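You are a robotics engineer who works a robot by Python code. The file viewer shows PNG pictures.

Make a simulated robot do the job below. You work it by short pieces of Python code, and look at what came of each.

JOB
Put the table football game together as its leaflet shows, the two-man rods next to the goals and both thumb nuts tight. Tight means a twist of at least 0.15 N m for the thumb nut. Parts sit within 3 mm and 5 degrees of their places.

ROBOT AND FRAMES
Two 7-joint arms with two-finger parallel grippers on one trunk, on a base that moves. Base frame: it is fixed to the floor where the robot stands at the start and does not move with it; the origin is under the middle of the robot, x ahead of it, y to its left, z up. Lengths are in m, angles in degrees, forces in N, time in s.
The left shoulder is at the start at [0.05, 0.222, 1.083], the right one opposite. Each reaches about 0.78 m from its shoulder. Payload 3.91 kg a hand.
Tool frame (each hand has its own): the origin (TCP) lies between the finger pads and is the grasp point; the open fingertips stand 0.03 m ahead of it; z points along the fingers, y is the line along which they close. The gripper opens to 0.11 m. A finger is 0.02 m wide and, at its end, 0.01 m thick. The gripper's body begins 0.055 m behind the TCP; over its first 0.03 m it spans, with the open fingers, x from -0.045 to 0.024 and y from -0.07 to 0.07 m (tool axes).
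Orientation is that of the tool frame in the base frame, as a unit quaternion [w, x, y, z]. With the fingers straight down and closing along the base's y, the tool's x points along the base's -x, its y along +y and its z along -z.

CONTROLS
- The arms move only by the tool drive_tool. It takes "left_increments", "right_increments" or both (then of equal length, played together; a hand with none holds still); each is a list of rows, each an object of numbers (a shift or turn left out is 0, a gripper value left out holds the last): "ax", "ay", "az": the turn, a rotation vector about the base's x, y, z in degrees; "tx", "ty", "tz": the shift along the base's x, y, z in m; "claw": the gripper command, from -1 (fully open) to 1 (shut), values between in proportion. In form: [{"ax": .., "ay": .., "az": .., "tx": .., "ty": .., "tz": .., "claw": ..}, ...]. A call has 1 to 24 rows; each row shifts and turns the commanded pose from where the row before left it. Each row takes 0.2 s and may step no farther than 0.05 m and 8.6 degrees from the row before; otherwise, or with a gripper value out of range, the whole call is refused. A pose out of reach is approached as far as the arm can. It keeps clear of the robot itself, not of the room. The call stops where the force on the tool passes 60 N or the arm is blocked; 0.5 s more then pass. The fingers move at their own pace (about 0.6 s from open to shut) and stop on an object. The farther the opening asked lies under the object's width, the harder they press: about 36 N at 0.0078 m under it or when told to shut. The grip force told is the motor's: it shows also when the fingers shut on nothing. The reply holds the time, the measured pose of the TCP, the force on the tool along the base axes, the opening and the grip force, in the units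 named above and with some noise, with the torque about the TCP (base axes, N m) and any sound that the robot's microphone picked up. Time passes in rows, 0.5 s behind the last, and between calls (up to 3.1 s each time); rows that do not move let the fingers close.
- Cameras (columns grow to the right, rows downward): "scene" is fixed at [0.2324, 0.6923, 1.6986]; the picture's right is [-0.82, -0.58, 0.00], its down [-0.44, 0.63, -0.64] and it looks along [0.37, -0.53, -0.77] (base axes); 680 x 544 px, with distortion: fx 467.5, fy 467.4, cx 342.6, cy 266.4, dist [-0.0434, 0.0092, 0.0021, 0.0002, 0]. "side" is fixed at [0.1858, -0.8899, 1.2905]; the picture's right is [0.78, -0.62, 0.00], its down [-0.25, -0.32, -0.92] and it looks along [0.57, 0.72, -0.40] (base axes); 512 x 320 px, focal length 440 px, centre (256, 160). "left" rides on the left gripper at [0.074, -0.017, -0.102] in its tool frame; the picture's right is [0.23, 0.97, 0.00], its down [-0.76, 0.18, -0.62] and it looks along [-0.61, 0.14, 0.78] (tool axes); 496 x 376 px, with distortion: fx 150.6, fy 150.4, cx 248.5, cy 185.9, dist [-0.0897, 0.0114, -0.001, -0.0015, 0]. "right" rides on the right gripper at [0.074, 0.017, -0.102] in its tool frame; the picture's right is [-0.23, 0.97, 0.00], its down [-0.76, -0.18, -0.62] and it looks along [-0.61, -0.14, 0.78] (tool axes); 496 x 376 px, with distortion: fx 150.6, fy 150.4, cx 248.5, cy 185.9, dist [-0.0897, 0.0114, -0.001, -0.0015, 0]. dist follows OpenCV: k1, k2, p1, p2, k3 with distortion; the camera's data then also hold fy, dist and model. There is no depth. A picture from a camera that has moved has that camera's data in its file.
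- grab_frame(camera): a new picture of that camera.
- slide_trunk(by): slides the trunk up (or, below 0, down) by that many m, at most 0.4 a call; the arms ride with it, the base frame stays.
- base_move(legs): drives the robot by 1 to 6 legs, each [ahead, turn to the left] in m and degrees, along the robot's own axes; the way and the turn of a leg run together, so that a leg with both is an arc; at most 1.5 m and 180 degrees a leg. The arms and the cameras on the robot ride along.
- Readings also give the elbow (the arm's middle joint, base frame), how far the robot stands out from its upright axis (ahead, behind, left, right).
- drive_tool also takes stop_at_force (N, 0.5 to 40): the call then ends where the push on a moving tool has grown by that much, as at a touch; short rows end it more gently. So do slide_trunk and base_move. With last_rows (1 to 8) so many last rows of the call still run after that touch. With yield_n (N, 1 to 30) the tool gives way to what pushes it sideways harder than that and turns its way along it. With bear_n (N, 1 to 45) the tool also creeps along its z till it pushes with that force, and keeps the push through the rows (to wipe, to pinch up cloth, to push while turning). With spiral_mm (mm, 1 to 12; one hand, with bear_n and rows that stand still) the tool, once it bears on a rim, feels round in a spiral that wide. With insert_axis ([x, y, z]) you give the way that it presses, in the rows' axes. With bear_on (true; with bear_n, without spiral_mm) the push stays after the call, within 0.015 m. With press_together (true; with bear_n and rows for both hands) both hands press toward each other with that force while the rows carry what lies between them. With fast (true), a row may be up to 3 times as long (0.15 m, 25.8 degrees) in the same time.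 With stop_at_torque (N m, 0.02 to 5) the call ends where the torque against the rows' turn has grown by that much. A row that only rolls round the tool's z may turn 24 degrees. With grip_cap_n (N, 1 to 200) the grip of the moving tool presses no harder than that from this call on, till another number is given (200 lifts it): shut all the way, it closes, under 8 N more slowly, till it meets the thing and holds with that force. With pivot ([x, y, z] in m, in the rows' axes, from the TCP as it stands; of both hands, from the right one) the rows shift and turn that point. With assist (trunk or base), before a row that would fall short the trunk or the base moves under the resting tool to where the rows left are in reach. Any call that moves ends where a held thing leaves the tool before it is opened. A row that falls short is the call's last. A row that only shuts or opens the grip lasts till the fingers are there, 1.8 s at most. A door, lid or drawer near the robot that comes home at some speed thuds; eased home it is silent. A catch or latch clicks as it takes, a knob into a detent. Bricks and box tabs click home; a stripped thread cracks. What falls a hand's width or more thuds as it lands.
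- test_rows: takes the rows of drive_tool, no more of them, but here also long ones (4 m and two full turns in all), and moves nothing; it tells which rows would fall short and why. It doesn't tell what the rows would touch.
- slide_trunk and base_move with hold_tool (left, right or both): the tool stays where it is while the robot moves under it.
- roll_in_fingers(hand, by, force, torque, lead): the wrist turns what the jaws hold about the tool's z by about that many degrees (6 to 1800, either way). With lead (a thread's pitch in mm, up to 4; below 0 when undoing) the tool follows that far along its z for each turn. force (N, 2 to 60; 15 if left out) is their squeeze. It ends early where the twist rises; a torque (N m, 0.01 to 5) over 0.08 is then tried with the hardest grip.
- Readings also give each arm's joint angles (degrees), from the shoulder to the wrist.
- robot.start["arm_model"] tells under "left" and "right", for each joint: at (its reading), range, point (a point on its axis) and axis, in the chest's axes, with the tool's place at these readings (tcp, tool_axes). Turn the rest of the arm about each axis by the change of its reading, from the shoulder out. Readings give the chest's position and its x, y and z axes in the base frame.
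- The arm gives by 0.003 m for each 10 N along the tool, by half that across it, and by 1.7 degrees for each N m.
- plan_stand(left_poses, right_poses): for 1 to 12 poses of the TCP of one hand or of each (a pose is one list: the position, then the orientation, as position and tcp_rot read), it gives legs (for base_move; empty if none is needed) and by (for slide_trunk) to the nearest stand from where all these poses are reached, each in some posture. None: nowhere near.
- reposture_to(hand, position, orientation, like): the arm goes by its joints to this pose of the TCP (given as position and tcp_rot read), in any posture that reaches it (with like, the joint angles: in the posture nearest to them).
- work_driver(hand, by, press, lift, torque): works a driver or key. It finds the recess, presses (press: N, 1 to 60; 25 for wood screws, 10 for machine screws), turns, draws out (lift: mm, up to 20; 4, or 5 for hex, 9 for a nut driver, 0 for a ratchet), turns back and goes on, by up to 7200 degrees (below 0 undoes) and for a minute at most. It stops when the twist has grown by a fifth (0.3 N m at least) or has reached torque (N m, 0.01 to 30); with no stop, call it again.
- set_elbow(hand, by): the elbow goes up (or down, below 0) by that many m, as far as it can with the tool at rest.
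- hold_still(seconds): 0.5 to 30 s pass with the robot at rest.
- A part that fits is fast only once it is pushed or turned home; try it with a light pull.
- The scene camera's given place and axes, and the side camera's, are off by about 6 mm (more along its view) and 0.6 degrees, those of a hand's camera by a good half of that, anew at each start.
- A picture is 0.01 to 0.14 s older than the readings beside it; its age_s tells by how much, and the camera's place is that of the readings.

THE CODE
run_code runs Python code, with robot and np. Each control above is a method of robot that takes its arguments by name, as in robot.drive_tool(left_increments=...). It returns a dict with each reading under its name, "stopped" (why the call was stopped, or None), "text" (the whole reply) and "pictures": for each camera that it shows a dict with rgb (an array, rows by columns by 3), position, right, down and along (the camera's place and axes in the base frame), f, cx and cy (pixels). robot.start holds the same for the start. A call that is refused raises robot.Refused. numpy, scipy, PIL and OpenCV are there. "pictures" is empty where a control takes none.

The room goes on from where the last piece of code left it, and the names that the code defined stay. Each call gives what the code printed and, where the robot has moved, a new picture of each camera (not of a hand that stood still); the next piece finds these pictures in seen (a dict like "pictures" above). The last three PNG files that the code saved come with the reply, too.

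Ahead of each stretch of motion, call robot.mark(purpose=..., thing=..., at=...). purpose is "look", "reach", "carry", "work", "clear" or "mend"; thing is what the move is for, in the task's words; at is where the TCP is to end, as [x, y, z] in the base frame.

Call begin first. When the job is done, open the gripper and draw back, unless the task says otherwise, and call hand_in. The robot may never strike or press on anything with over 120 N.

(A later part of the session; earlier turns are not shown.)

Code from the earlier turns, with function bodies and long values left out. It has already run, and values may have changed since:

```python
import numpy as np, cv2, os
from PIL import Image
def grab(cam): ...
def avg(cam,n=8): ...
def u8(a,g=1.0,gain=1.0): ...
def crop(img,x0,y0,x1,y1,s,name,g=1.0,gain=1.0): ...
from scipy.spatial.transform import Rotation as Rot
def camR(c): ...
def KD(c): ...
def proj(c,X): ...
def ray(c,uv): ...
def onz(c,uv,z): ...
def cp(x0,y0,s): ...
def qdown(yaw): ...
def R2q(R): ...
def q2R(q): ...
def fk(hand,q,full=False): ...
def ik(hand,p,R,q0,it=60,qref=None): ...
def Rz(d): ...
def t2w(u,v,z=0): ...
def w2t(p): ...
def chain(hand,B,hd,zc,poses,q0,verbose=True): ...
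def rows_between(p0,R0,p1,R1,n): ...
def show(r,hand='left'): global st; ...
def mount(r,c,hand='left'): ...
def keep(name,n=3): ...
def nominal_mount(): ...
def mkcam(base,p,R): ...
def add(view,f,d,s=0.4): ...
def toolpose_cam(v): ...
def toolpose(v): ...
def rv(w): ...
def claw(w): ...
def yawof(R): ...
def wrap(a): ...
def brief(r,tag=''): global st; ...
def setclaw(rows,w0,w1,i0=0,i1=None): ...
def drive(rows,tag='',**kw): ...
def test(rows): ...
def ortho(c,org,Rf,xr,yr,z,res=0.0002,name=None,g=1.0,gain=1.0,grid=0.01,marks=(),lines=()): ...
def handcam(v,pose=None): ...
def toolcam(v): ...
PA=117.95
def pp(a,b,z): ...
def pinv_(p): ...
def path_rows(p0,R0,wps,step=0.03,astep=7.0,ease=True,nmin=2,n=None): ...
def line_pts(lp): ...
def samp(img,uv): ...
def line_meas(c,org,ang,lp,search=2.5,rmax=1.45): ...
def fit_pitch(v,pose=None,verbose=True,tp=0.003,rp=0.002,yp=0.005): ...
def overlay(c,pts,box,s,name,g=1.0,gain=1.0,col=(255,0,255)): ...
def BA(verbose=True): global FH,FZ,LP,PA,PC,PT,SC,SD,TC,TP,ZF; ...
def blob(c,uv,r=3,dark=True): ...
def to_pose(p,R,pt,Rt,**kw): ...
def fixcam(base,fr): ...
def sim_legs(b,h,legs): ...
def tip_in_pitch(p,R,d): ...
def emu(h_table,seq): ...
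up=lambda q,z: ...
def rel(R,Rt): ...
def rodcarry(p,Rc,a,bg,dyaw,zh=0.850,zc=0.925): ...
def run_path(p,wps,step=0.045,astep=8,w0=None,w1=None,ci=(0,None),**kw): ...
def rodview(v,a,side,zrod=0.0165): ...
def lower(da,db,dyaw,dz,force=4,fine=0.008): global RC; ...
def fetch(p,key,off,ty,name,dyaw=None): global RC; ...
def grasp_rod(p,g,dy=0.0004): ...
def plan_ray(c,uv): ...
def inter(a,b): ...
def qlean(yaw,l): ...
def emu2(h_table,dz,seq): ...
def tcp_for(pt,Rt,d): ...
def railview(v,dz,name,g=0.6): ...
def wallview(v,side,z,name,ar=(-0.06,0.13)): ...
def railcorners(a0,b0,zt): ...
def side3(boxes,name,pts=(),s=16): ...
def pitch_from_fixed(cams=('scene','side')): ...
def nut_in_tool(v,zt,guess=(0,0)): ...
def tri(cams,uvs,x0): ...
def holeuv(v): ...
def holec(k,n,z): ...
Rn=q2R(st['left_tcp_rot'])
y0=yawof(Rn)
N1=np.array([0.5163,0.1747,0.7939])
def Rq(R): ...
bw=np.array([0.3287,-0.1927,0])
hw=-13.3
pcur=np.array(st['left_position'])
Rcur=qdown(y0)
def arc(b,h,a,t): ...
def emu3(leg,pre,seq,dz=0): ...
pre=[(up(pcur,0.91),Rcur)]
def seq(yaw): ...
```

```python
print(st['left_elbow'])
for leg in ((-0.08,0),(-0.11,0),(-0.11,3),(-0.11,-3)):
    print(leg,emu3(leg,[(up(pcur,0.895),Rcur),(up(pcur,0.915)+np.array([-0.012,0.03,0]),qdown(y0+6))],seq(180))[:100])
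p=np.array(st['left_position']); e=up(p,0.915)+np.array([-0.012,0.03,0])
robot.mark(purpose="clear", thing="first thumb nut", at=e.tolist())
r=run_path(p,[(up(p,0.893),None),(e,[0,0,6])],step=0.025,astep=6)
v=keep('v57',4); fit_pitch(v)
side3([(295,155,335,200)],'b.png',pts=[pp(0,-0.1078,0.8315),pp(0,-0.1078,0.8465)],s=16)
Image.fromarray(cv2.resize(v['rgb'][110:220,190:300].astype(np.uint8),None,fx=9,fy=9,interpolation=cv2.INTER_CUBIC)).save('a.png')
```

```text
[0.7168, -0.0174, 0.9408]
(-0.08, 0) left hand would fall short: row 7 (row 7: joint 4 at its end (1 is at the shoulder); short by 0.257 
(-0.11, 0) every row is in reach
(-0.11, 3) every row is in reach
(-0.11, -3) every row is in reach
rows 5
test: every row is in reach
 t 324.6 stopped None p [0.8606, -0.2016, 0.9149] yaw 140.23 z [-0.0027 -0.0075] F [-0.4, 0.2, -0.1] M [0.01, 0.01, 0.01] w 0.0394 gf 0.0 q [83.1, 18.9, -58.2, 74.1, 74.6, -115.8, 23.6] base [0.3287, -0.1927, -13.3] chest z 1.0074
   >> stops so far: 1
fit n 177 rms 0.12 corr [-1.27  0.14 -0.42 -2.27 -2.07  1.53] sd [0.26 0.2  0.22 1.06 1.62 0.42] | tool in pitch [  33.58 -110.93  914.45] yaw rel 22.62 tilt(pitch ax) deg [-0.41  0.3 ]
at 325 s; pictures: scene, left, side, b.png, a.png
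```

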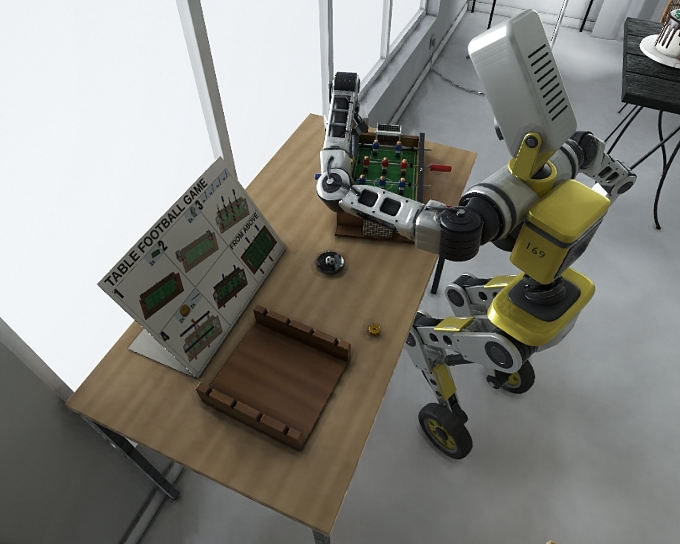

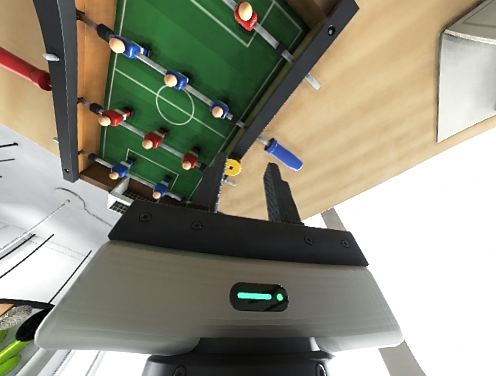

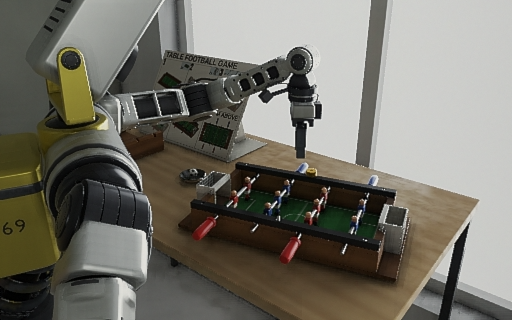

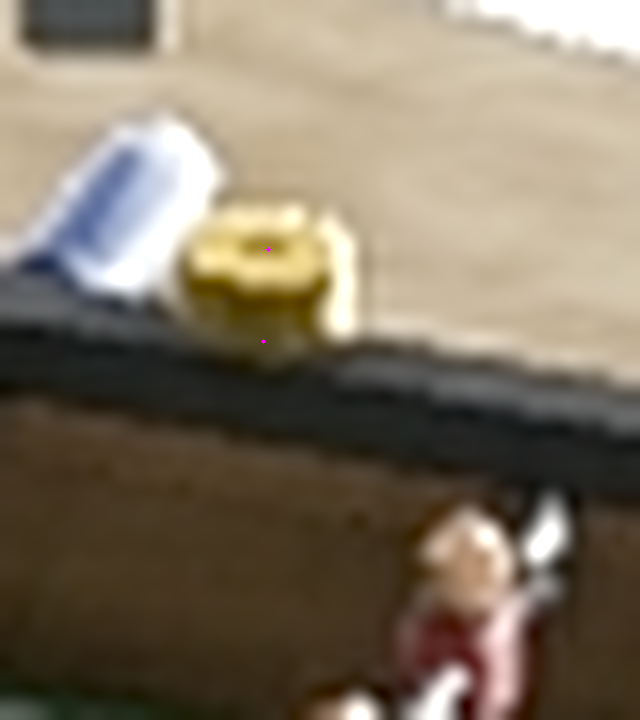

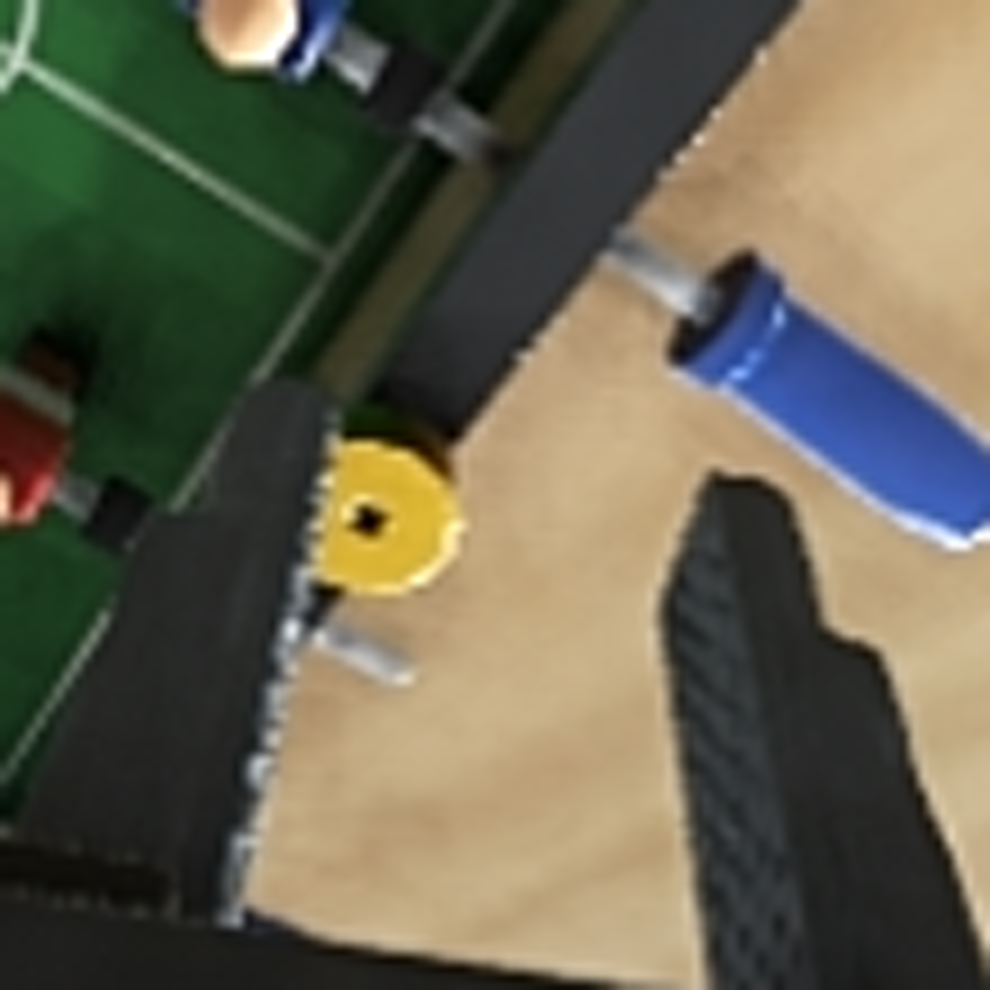

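```python
robot.mark(purpose="reach", thing="second thumb nut", at=N1.tolist())
r=brief(robot.base_move(legs=[[-0.115,0]]))
print(r['left_elbow'])
p=np.array(st['left_position']); Rn=q2R(st['left_tcp_rot']); y0=yawof(Rn)
hov=up(N1,0.826)
tilt=rel(Rn,qdown(y0)); print('tilt',tilt)
for yaw in (150,165,180):
    w=rel(Rn,qdown(yaw))
    wps=[(t2w(0.62,-0.10,0.895),w*0.6),(up(N1,0.852)+np.array([0.008,-0.025,0]),w),(hov,w)]
    rows=path_rows(p,None,wps,step=0.04,astep=7); 
    Rp=qdown(yaw); pc=hov.copy()
    for q,Rq_ in [(N1,qdown(yaw)),(up(N1,0.85),qdown(yaw)),(t2w(0.58,-0.2,0.90),qdown((yaw+118)/2)),(pp(0,0.108,0.895),qdown(118)),(pp(0,0.108,0.865),qdown(118))]:
        ww=rel(Rp,Rq_); rows.append(dict(tx=q[0]-pc[0],ty=q[1]-pc[1],tz=q[2]-pc[2],ax=ww[0],ay=ww[1],az=ww[2])); pc=q; Rp=Rq_
    print(yaw,len(rows)); test(rows)
```

```text
t 325.9 stopped None p [0.7469, -0.174, 0.9143] yaw 140.12 z [-0.0046 -0.0068] F [0.1, -0.3, 0.2] M [-0.01, 0.02, 0.03] w 0.0394 gf 0.0 q [83.1, 19.0, -58.2, 74.1, 74.6, -115.9, 23.5] base [0.2169, -0.1687, -13.4] chest z 1.007
   >> stops so far: 1
[0.6111, 0.0504, 0.9839]
tilt [ 0.3918 -0.264   0.0002]
150 18
test: every row is in reach
165 18
test: every row is in reach
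180 18
test: every row is in reach
at 326 s; pictures: scene, right, left, side
```

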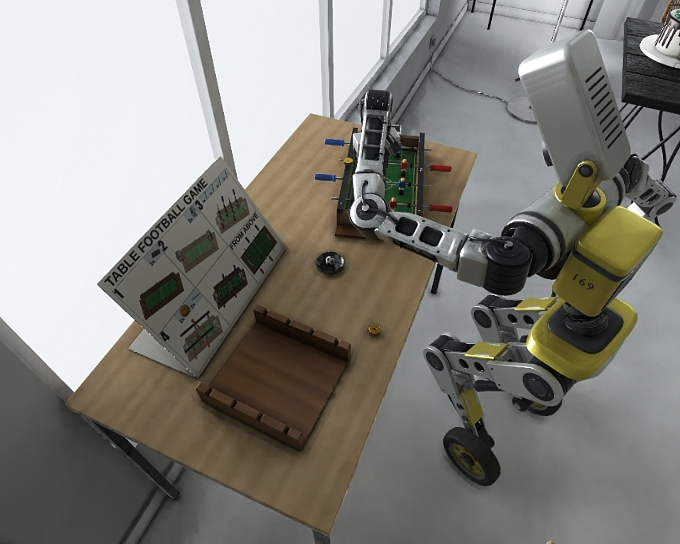

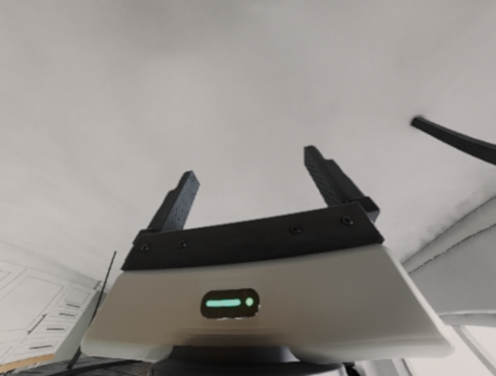

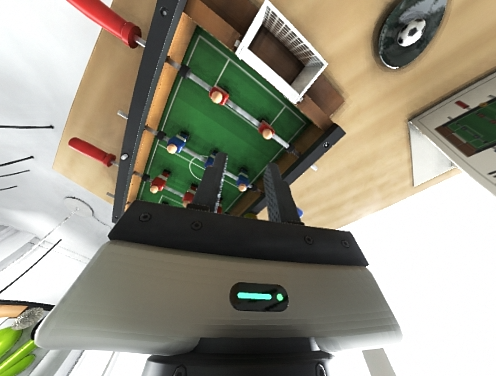

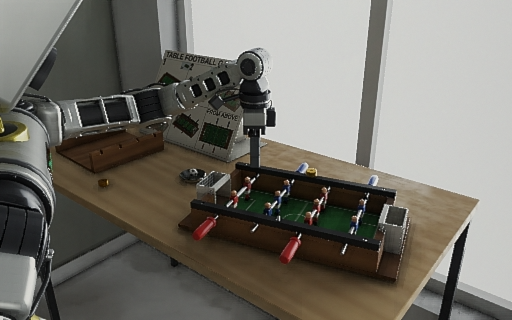

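```python
w=rel(Rn,qdown(150)); w[:2]*=0.6
wps=[(t2w(0.62,-0.10,0.895),w*0.6),(up(N1,0.852)+np.array([0.008,-0.025,0]),w),(hov,w)]
r=run_path(p,wps,step=0.04,astep=7)
print(r['left_elbow'])
RC=qdown(150)
v=keep('v58',4); pt,Rt2=toolpose(v)
zt2=pt[2]-0.7735
nt=nut_in_tool(v,zt2); print('zt',zt2,nt*1000, pt+Rt2@nt)
Image.fromarray(cv2.resize(v['rgb'][110:220,190:300].astype(np.uint8),None,fx=9,fy=9,interpolation=cv2.INTER_CUBIC)).save('a.png')
```

```text
rows 13
test: every row is in reach
 t 329.0 stopped None p [0.518, 0.1758, 0.8257] yaw 149.98 z [-0.0024 -0.0014] F [0.2, 0.5, -1.0] M [0.01, 0.0, -0.02] w 0.0394 gf 0.1 q [85.2, 115.1, -84.3, 138.8, 92.5, -89.4, 7.3] base [0.2164, -0.1686, -13.4] chest z 1.0075
   >> stops so far: 1
[0.2772, 0.3326, 1.0184]
zt 0.0526195523884091 [ 1.1439 -2.358  52.6196] [0.5154 0.1732 0.7735]
at 329 s; pictures: scene, left, side, a.png
```

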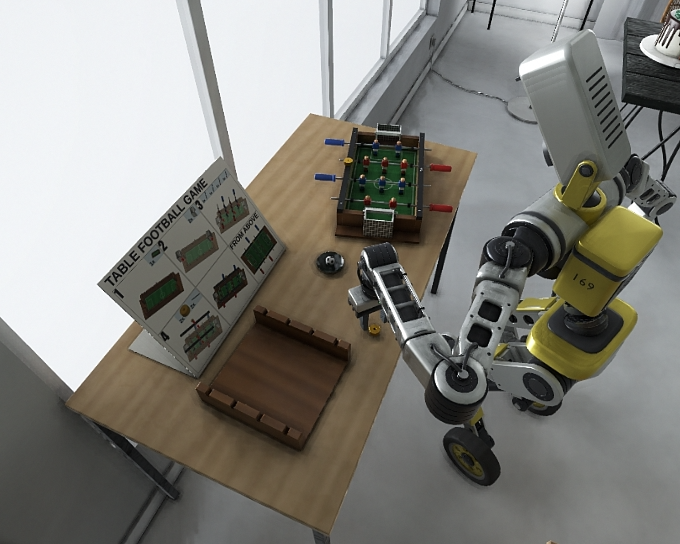

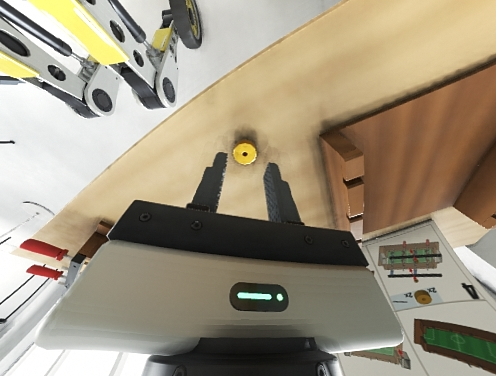

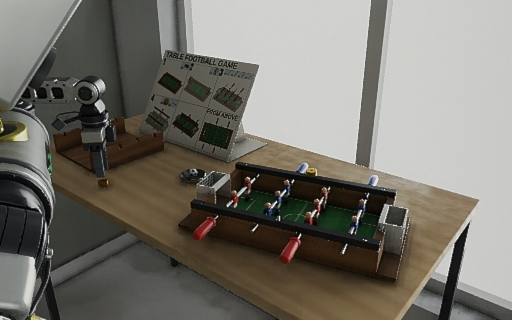

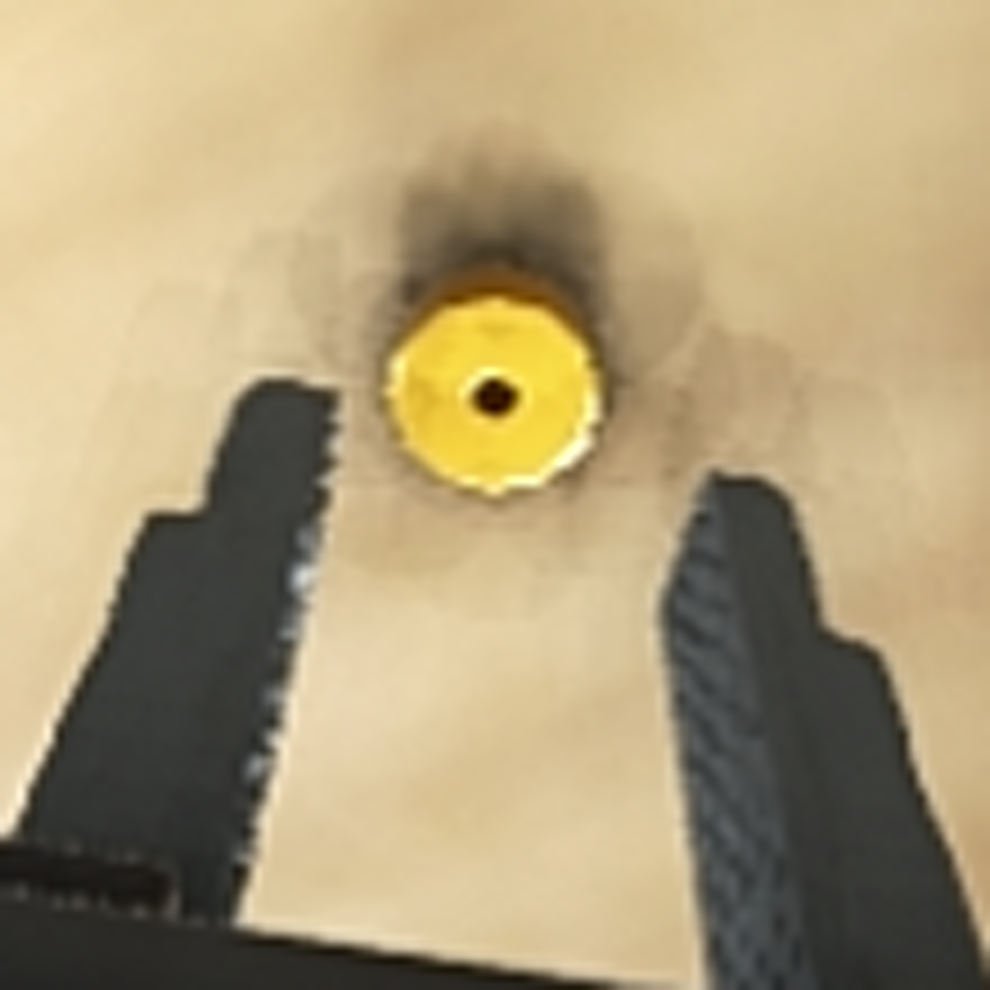

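```python
d=Rt2@nt; dz=0.7938-pt[2]
p=np.array(st['left_position'])
rows=path_rows(p,None,[(p+np.array([d[0]*0.9,d[1]*0.9,dz*0.45]),None),(p+np.array([d[0],d[1],dz]),None)],step=0.012)
setclaw(rows,0.039,0.034); rows+= [dict(),dict(claw=1.0)]
print(len(rows))
r=drive(rows,grip_cap_n=30)
zt=0.0202
v=keep('v59',4); nt=nut_in_tool(v,zt); print(nt*1000)
Image.fromarray(cv2.resize(v['rgb'][120:220,190:300].astype(np.uint8),None,fx=9,fy=9,interpolation=cv2.INTER_CUBIC)).save('a.png')
```

```text
7
 t 331.1 stopped None p [0.5147, 0.1727, 0.7936] yaw 149.87 z [-0.0025 -0.0014] F [-0.2, -0.5, 0.5] M [-0.01, -0.01, 0.03] w 0.0243 gf 28.7 q [81.8, 114.6, -89.9, 139.4, 86.7, -82.7, 8.4] base [0.2164, -0.1686, -13.4] chest z 1.0075
   >> stops so far: 1
[ 0.431  -0.0545 20.2   ]
at 331 s; pictures: scene, left, side, a.png
```

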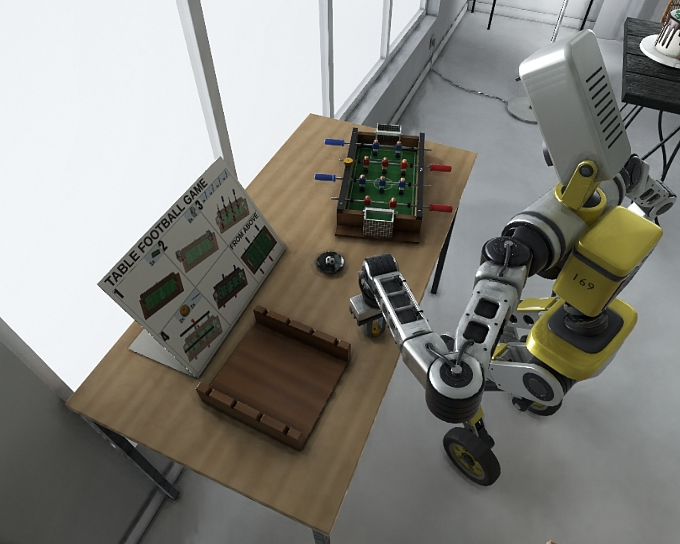

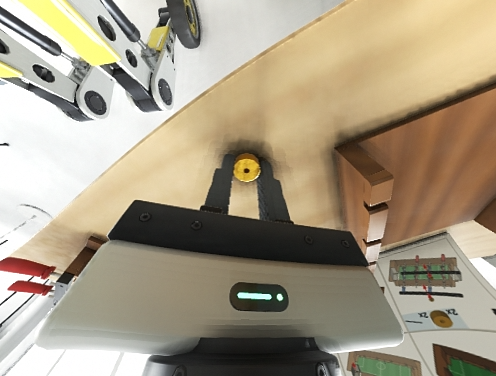

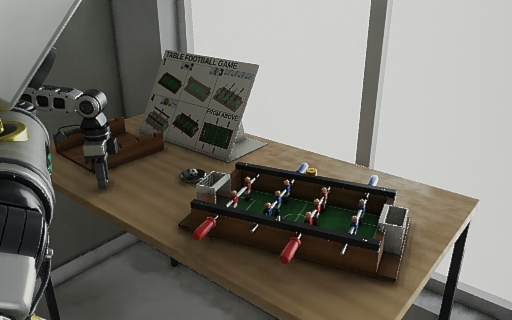

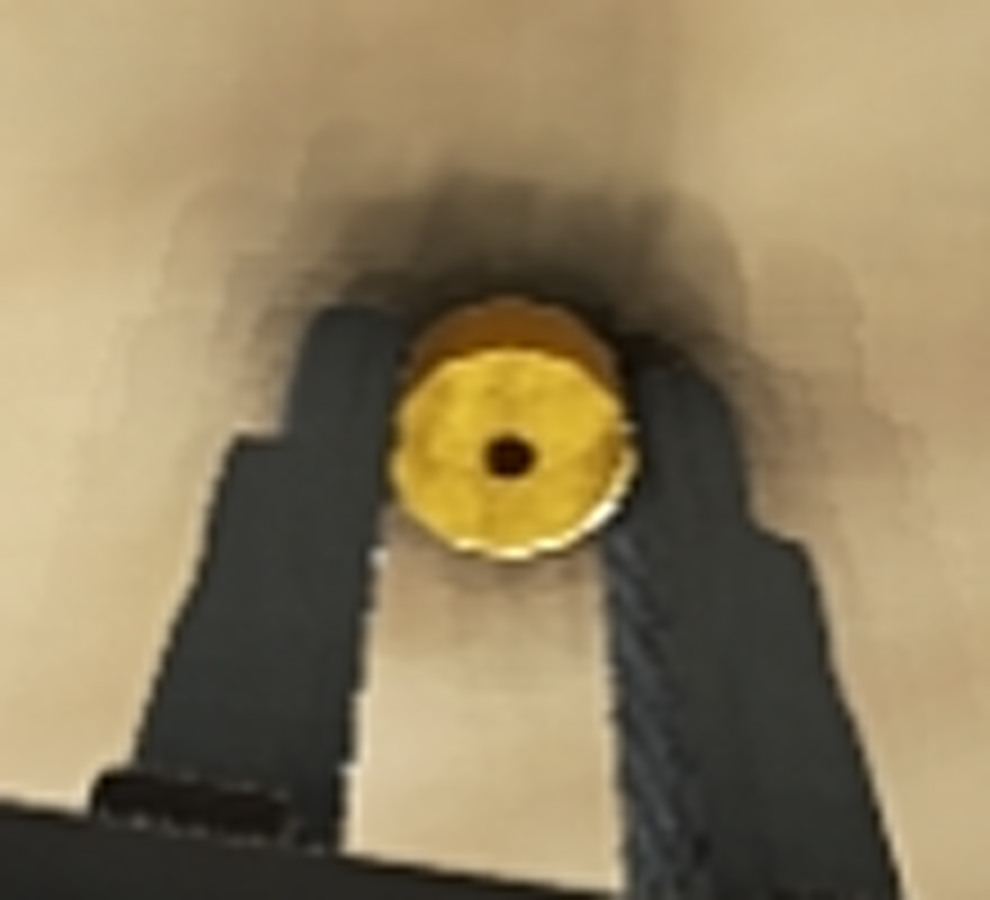

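```python
p=np.array(st['left_position'])
YN=208
tgt=pp(0.0,0.1076,0.890)-qdown(YN)@np.array([0.0004,0,0])
wps=[(up(p,0.825)+np.array([0.003,-0.005,0]),None),(up(p,0.875)+np.array([0.025,-0.05,0]),[0,0,5]),(t2w(0.585,-0.2,0.905),[0,0,30]),(tgt+np.array([-0.008,0.025,0.010]),[0,0,YN-150-3]),(tgt,[0,0,YN-150])]
rows=path_rows(p,None,wps,step=0.04,astep=7); print(len(rows))
ok=test(rows+[dict(tz=-0.02),dict(az=-125.0),dict(az=-125.0),dict(tz=-0.005)])
if ok:
    robot.mark(purpose="carry", thing="second thumb nut", at=up(tgt,0.872).tolist())
    r=drive(rows); print(r['left_elbow'],r["left joints allow a turn about the tool's z of"])
    RC=qdown(YN)
    v=keep('v60',4); p,R=fit_pitch(v); nt=nut_in_tool(v,zt); print(nt*1000)
    print('nut bottom',pinv_(p+R@np.array([nt[0],nt[1],0.035]))*1000)
    c=handcam(v,v['pose']); ptsN=[pp(0,0.1076,0.831),pp(0,0.1076,0.841)]
    overlay(c,proj(c,np.array(ptsN)),(225,135,270,185),20,'a.png',0.7,1.3)
    side3([(262,185,302,240)],'b.png',pts=ptsN+[p+R@np.array([nt[0],nt[1],0.035])],s=16)
```

```text
17
test: every row is in reach
 t 335.0 stopped None p [0.6812, -0.3337, 0.8889] yaw -152.09 z [ 0.0029 -0.0034] F [0.8, -0.1, -0.8] M [0.0, -0.02, -0.01] w 0.0243 gf 29.0 q [95.6, -2.1, -83.1, 60.6, 91.6, -98.4, 104.6] base [0.2164, -0.1686, -13.4] chest z 1.0045
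   >> stops so far: 1
[0.5957, -0.0572, 1.034] [270.0, -70.0]
fit n 88 rms 0.08 corr [-2.32 -0.01  2.01 -2.32 -0.76  0.82] sd [0.27 0.41 0.26 1.95 1.85 1.38] | tool in pitch [  0.45 109.33 890.93] yaw rel 90.16 tilt(pitch ax) deg [-0.33  0.01]
[ 0.1712 -0.0576 20.2   ]
nut bottom [  0.1898 109.5055 855.926 ]
at 335 s; pictures: scene, left, side, a.png, b.png
```

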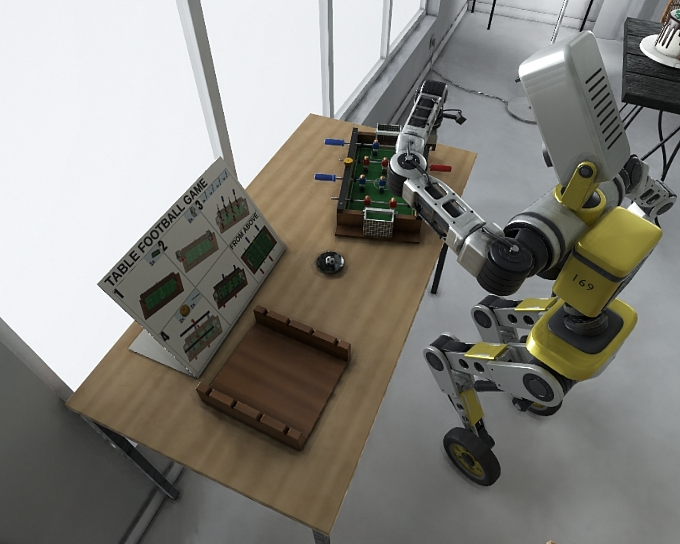

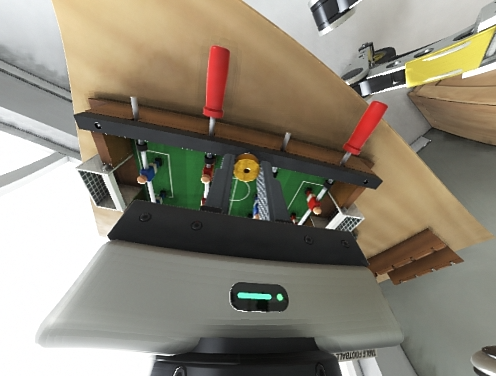

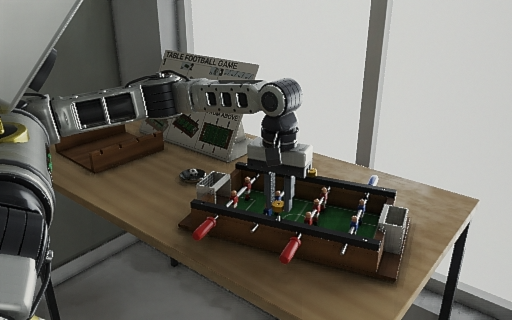

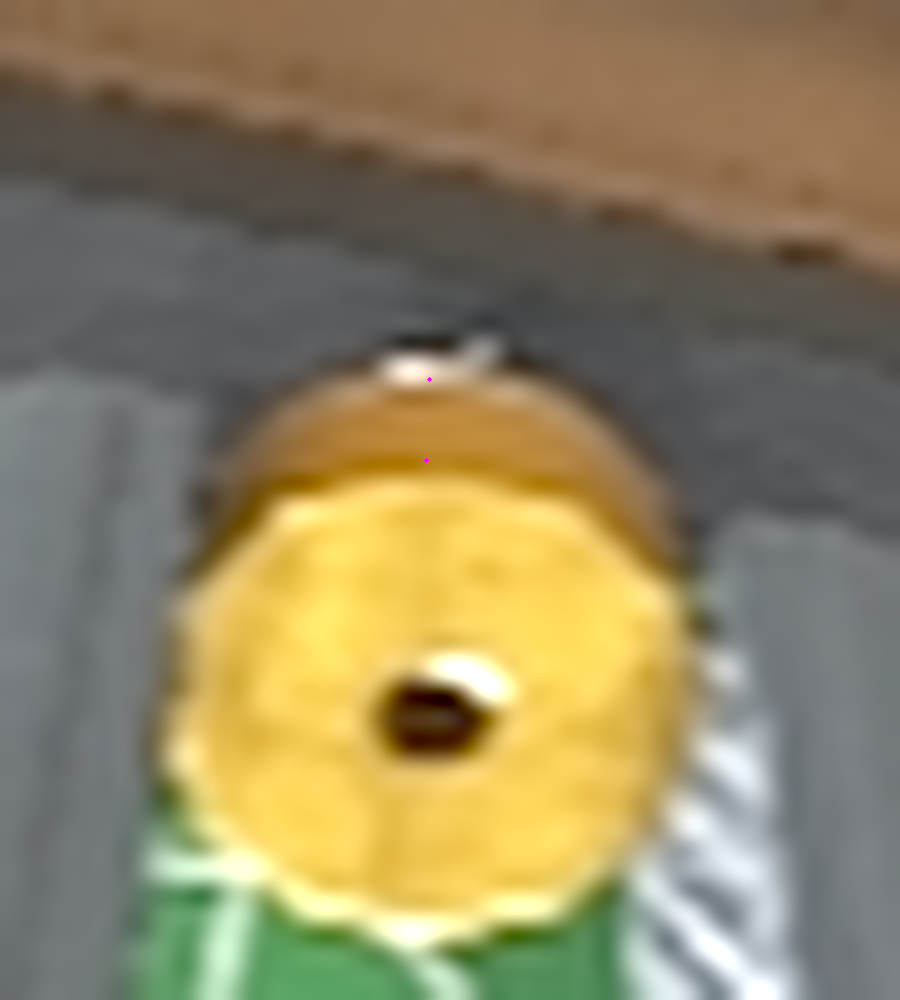

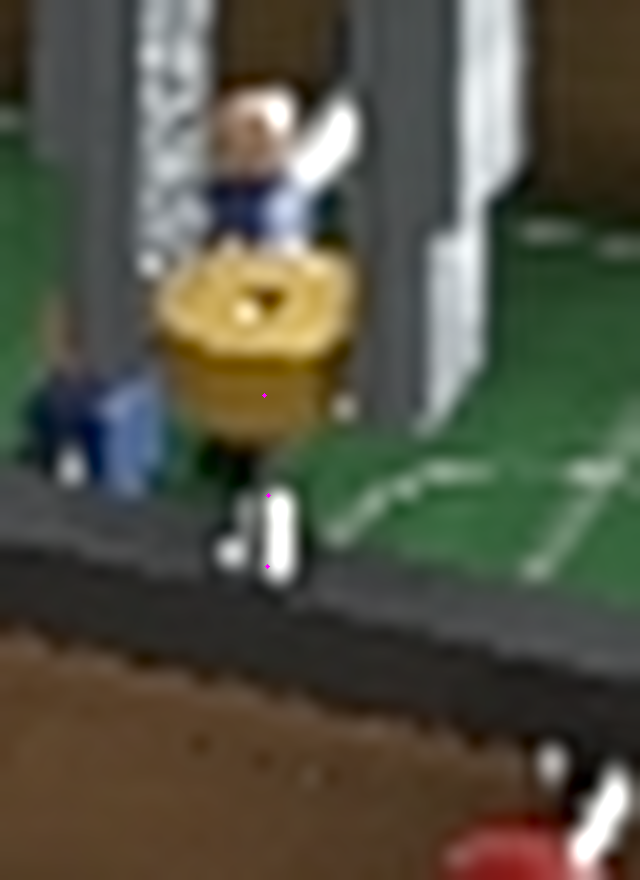

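```python
d=Rz(PA)@np.array([0.0002,-0.0013,0])
rows=[dict(tx=float(d[0])/2,ty=float(d[1])/2,tz=-0.003),dict(tx=float(d[0])/2,ty=float(d[1])/2,tz=-0.004),dict(tz=-0.004),dict(tz=-0.002)]+[dict(tz=-0.001)]*12
r=drive(rows,stop_at_force=3)
v=keep('v61',4); p,R=fit_pitch(v); nt=nut_in_tool(v,zt); print(nt*1000)
print('nut bottom',pinv_(p+R@np.array([nt[0],nt[1],0.0333]))*1000)
c=handcam(v,v['pose'])
overlay(c,proj(c,np.array(ptsN)),(225,135,270,185),20,'a.png',0.7,1.3)
side3([(262,185,302,240)],'b.png',pts=ptsN+[p+R@np.array([nt[0],nt[1],0.0202])],s=16)
```

```text
t 337.0 stopped stopped in row 8 (left hand): the force on the tool changed by as much as was asked; the commanded pose now lies on the row's line, as far along as the tool got p [0.6824, -0.3318, 0.8754] yaw -152.09 z [ 0.0029 -0.0034] F [-0.6, 0.2, -0.3] M [0.01, -0.01, 0.01] w 0.0243 gf 28.8 q [94.1, -1.7, -83.6, 61.1, 90.6, -97.3, 104.5] base [0.2164, -0.1686, -13.4] chest z 1.0045
   >> stops so far: 1
   >> stopped in row 8 (left hand): the force on the tool changed by as much as was asked; the commanded pose now lies on the row's line, as far along as the tool got
fit n 87 rms 0.09 corr [-2.16 -1.2   0.61 -0.55 -1.18  0.58] sd [0.25 0.32 0.26 1.59 1.85 1.31] | tool in pitch [  0.16 107.91 876.33] yaw rel 90.12 tilt(pitch ax) deg [-0.23 -0.06]
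[ 0.1651 -0.1666 20.2   ]
nut bottom [ -0.1374 108.0421 843.0353]
at 337 s; pictures: scene, left, side, a.png, b.png
```

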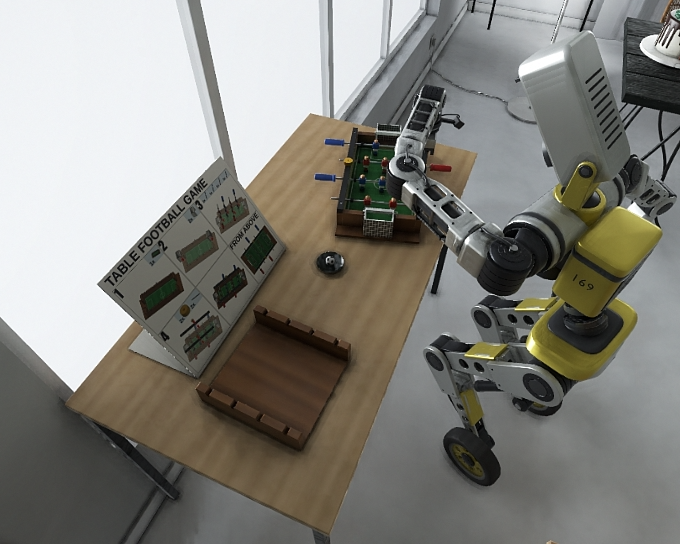

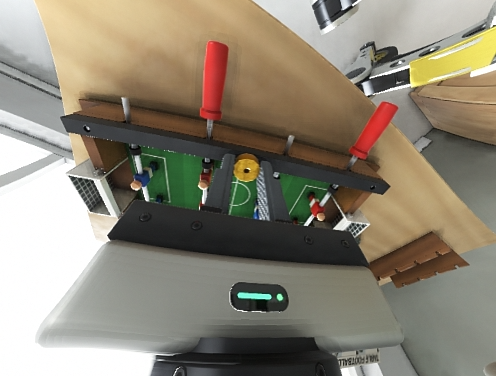

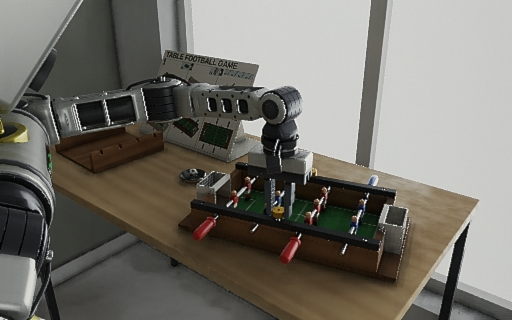

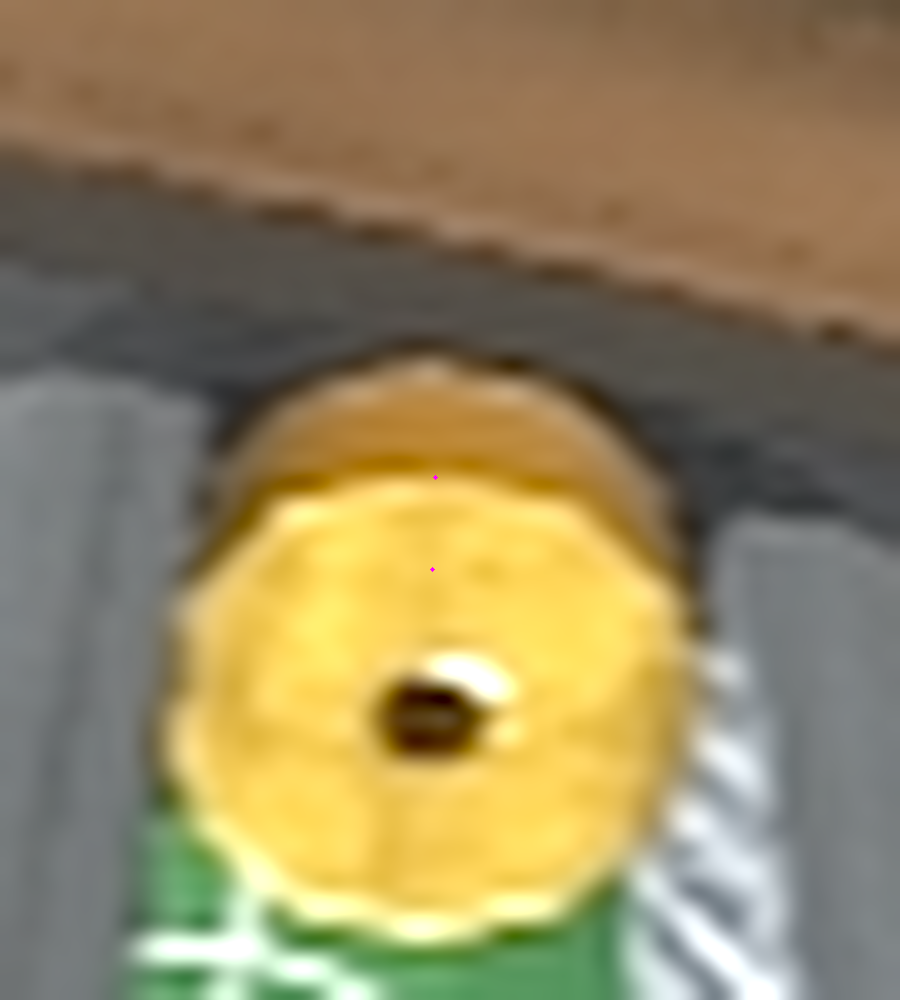

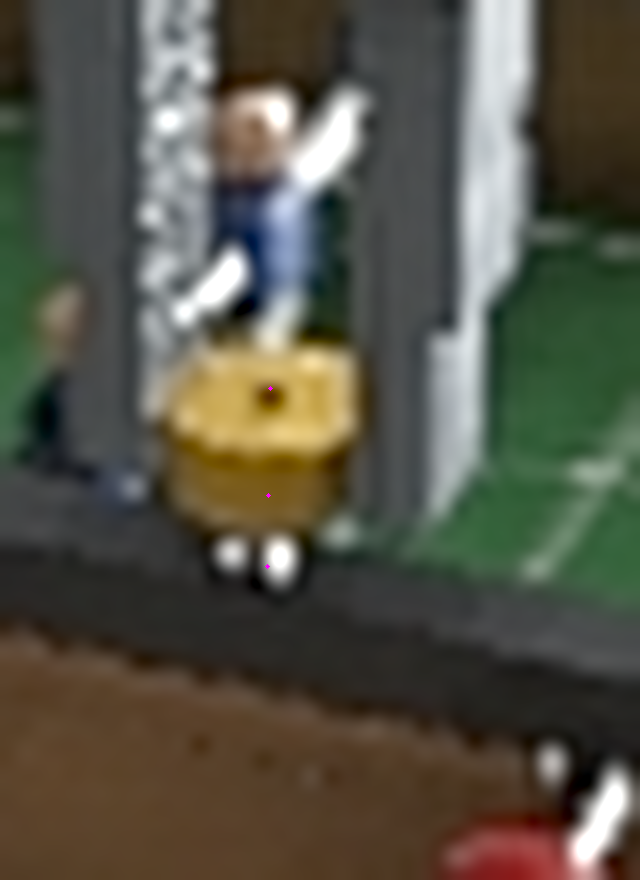

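```python
robot.mark(purpose="work", thing="second thumb nut", at=[0.6815,-0.3325,0.866])
d=Rz(PA)@np.array([0.0005,0.0,0])
rows=[dict(tx=float(d[0]),ty=float(d[1])),dict(),dict(az=-6.0)]+[dict(az=-13.6)]*18+[dict(az=-6.0)]
print(sum(x.get('az',0) for x in rows))
if test(rows):
    r=drive(rows,bear_n=4,stop_at_torque=0.15)
    v=keep('v62',4); nt=nut_in_tool(v,zt); print(nt*1000)
    p,R=fit_pitch(v)
    print('nut top',pinv_(p+R@np.array([nt[0],nt[1],0.0202]))*1000, 'F pitch',Rz(-PA)@np.array(r['left_contact_force']))
    Image.fromarray(cv2.resize(v['rgb'][120:220,190:300].astype(np.uint8),None,fx=9,fy=9,interpolation=cv2.INTER_CUBIC)).save('a.png')
    side3([(262,185,302,240)],'b.png',pts=ptsN+[p+R@np.array([nt[0],nt[1],0.0202])],s=16)
```

```text
-256.8
test: every row is in reach
 t 341.8 stopped None p [0.6815, -0.3312, 0.871] yaw -49.29 z [-0.002   0.0053] F [-5.4, 2.4, 2.0] M [0.01, 0.3, -0.01] w 0.0244 gf 27.4 q [90.4, -2.3, -78.6, 61.3, 85.0, -100.4, -152.5] base [0.2164, -0.1686, -13.4] chest z 1.0045
   >> stops so far: 1
[ 0.3123 -0.142  20.2   ]
fit n 155 rms 0.10 corr [-0.93 -1.78  0.49  0.51  1.05  9.53] sd [0.15 0.13 0.26 1.06 1.21 0.52] | tool in pitch [ -0.24 107.74 870.78] yaw rel -166.43 tilt(pitch ax) deg [0.28 0.1 ]
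nut top [ -0.4149 107.562  850.5773] F pitch [4.6388 3.6608 2.    ]
at 342 s; pictures: scene, left, side, a.png, b.png
```

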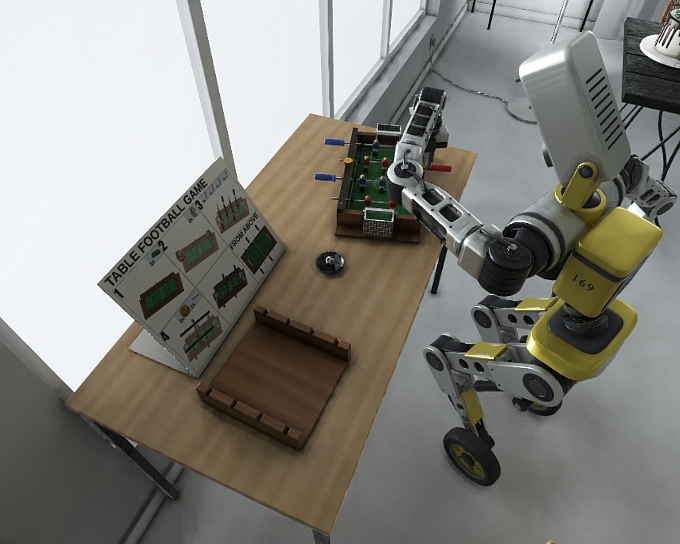

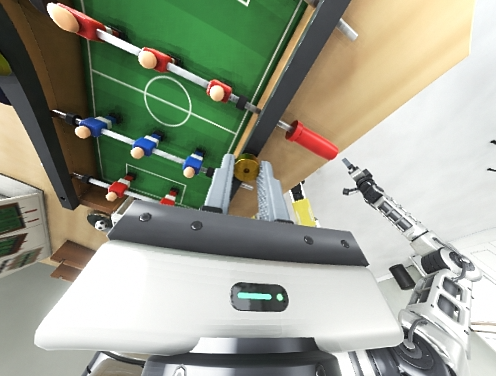

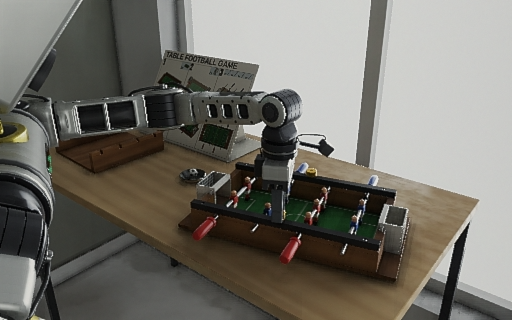

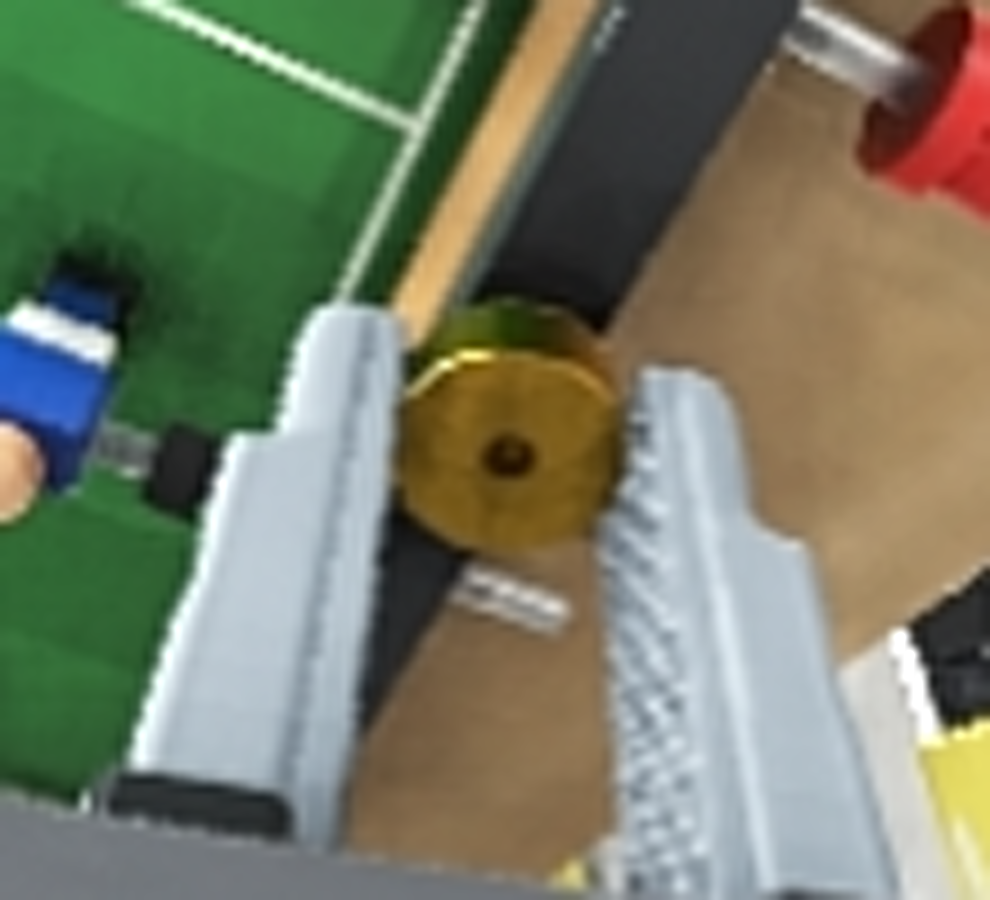

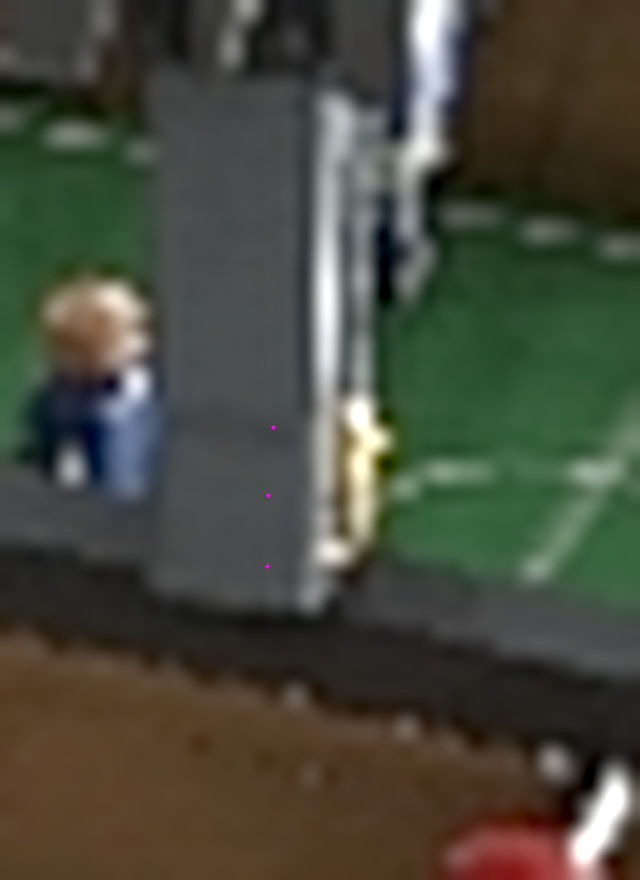

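```python
d=Rz(PA)@np.array([0.0011,0.0008,0])
r=drive([dict(tx=float(d[0]),ty=float(d[1]))])
r=brief(robot.roll_in_fingers(hand='left',by=1800,force=15,torque=0.24,lead=0.9))
print(r['left_elbow'])
v=keep('v63',4); nt=nut_in_tool(v,zt); print(nt*1000)
p,R=fit_pitch(v)
print('nut top if at zt',pinv_(p+R@nt)*1000)
Image.fromarray(cv2.resize(v['rgb'][120:220,190:300].astype(np.uint8),None,fx=9,fy=9,interpolation=cv2.INTER_CUBIC)).save('a.png')
side3([(262,185,302,240)],'b.png',pts=ptsN+[pp(0,0.1076,0.847)],s=16)
```

```text
t 342.1 stopped None p [0.6814, -0.3312, 0.871] yaw -49.29 z [-0.001   0.0027] F [-5.3, -0.1, 1.7] M [0.07, 0.22, 0.05] w 0.0244 gf 28.3 q [90.4, -2.1, -78.6, 61.5, 85.0, -100.3, -152.5] base [0.2164, -0.1686, -13.4] chest z 1.0045
   >> stops so far: 1
 t 406.5 stopped None p [0.6826, -0.3316, 0.8687] yaw -49.65 z [-0.0113 -0.0102] F [-0.1, -0.2, 0.9] M [0.02, 0.02, -0.02] w 0.0389 gf 0.0 q [82.1, -4.5, -64.6, 61.6, 70.5, -108.0, -155.0] base [0.2164, -0.1686, -13.4] chest z 1.0046
   >> stops so far: 1
   >> fingers rolled: 1080.0
   >> strokes: 7
[0.5925, -0.0706, 0.9723]
[-1.0523 -0.0205 20.2   ]
fit n 154 rms 0.11 corr [ 0.37 -1.99 -0.31  1.07  0.53  0.3 ] sd [0.15 0.13 0.26 1.1  1.19 0.52] | tool in pitch [ -1.33 107.09 868.07] yaw rel -167.41 tilt(pitch ax) deg [-0.26  0.79]
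nut top if at zt [ -0.3953 107.5741 847.8679]
at 407 s; pictures: scene, left, side, a.png, b.png
```

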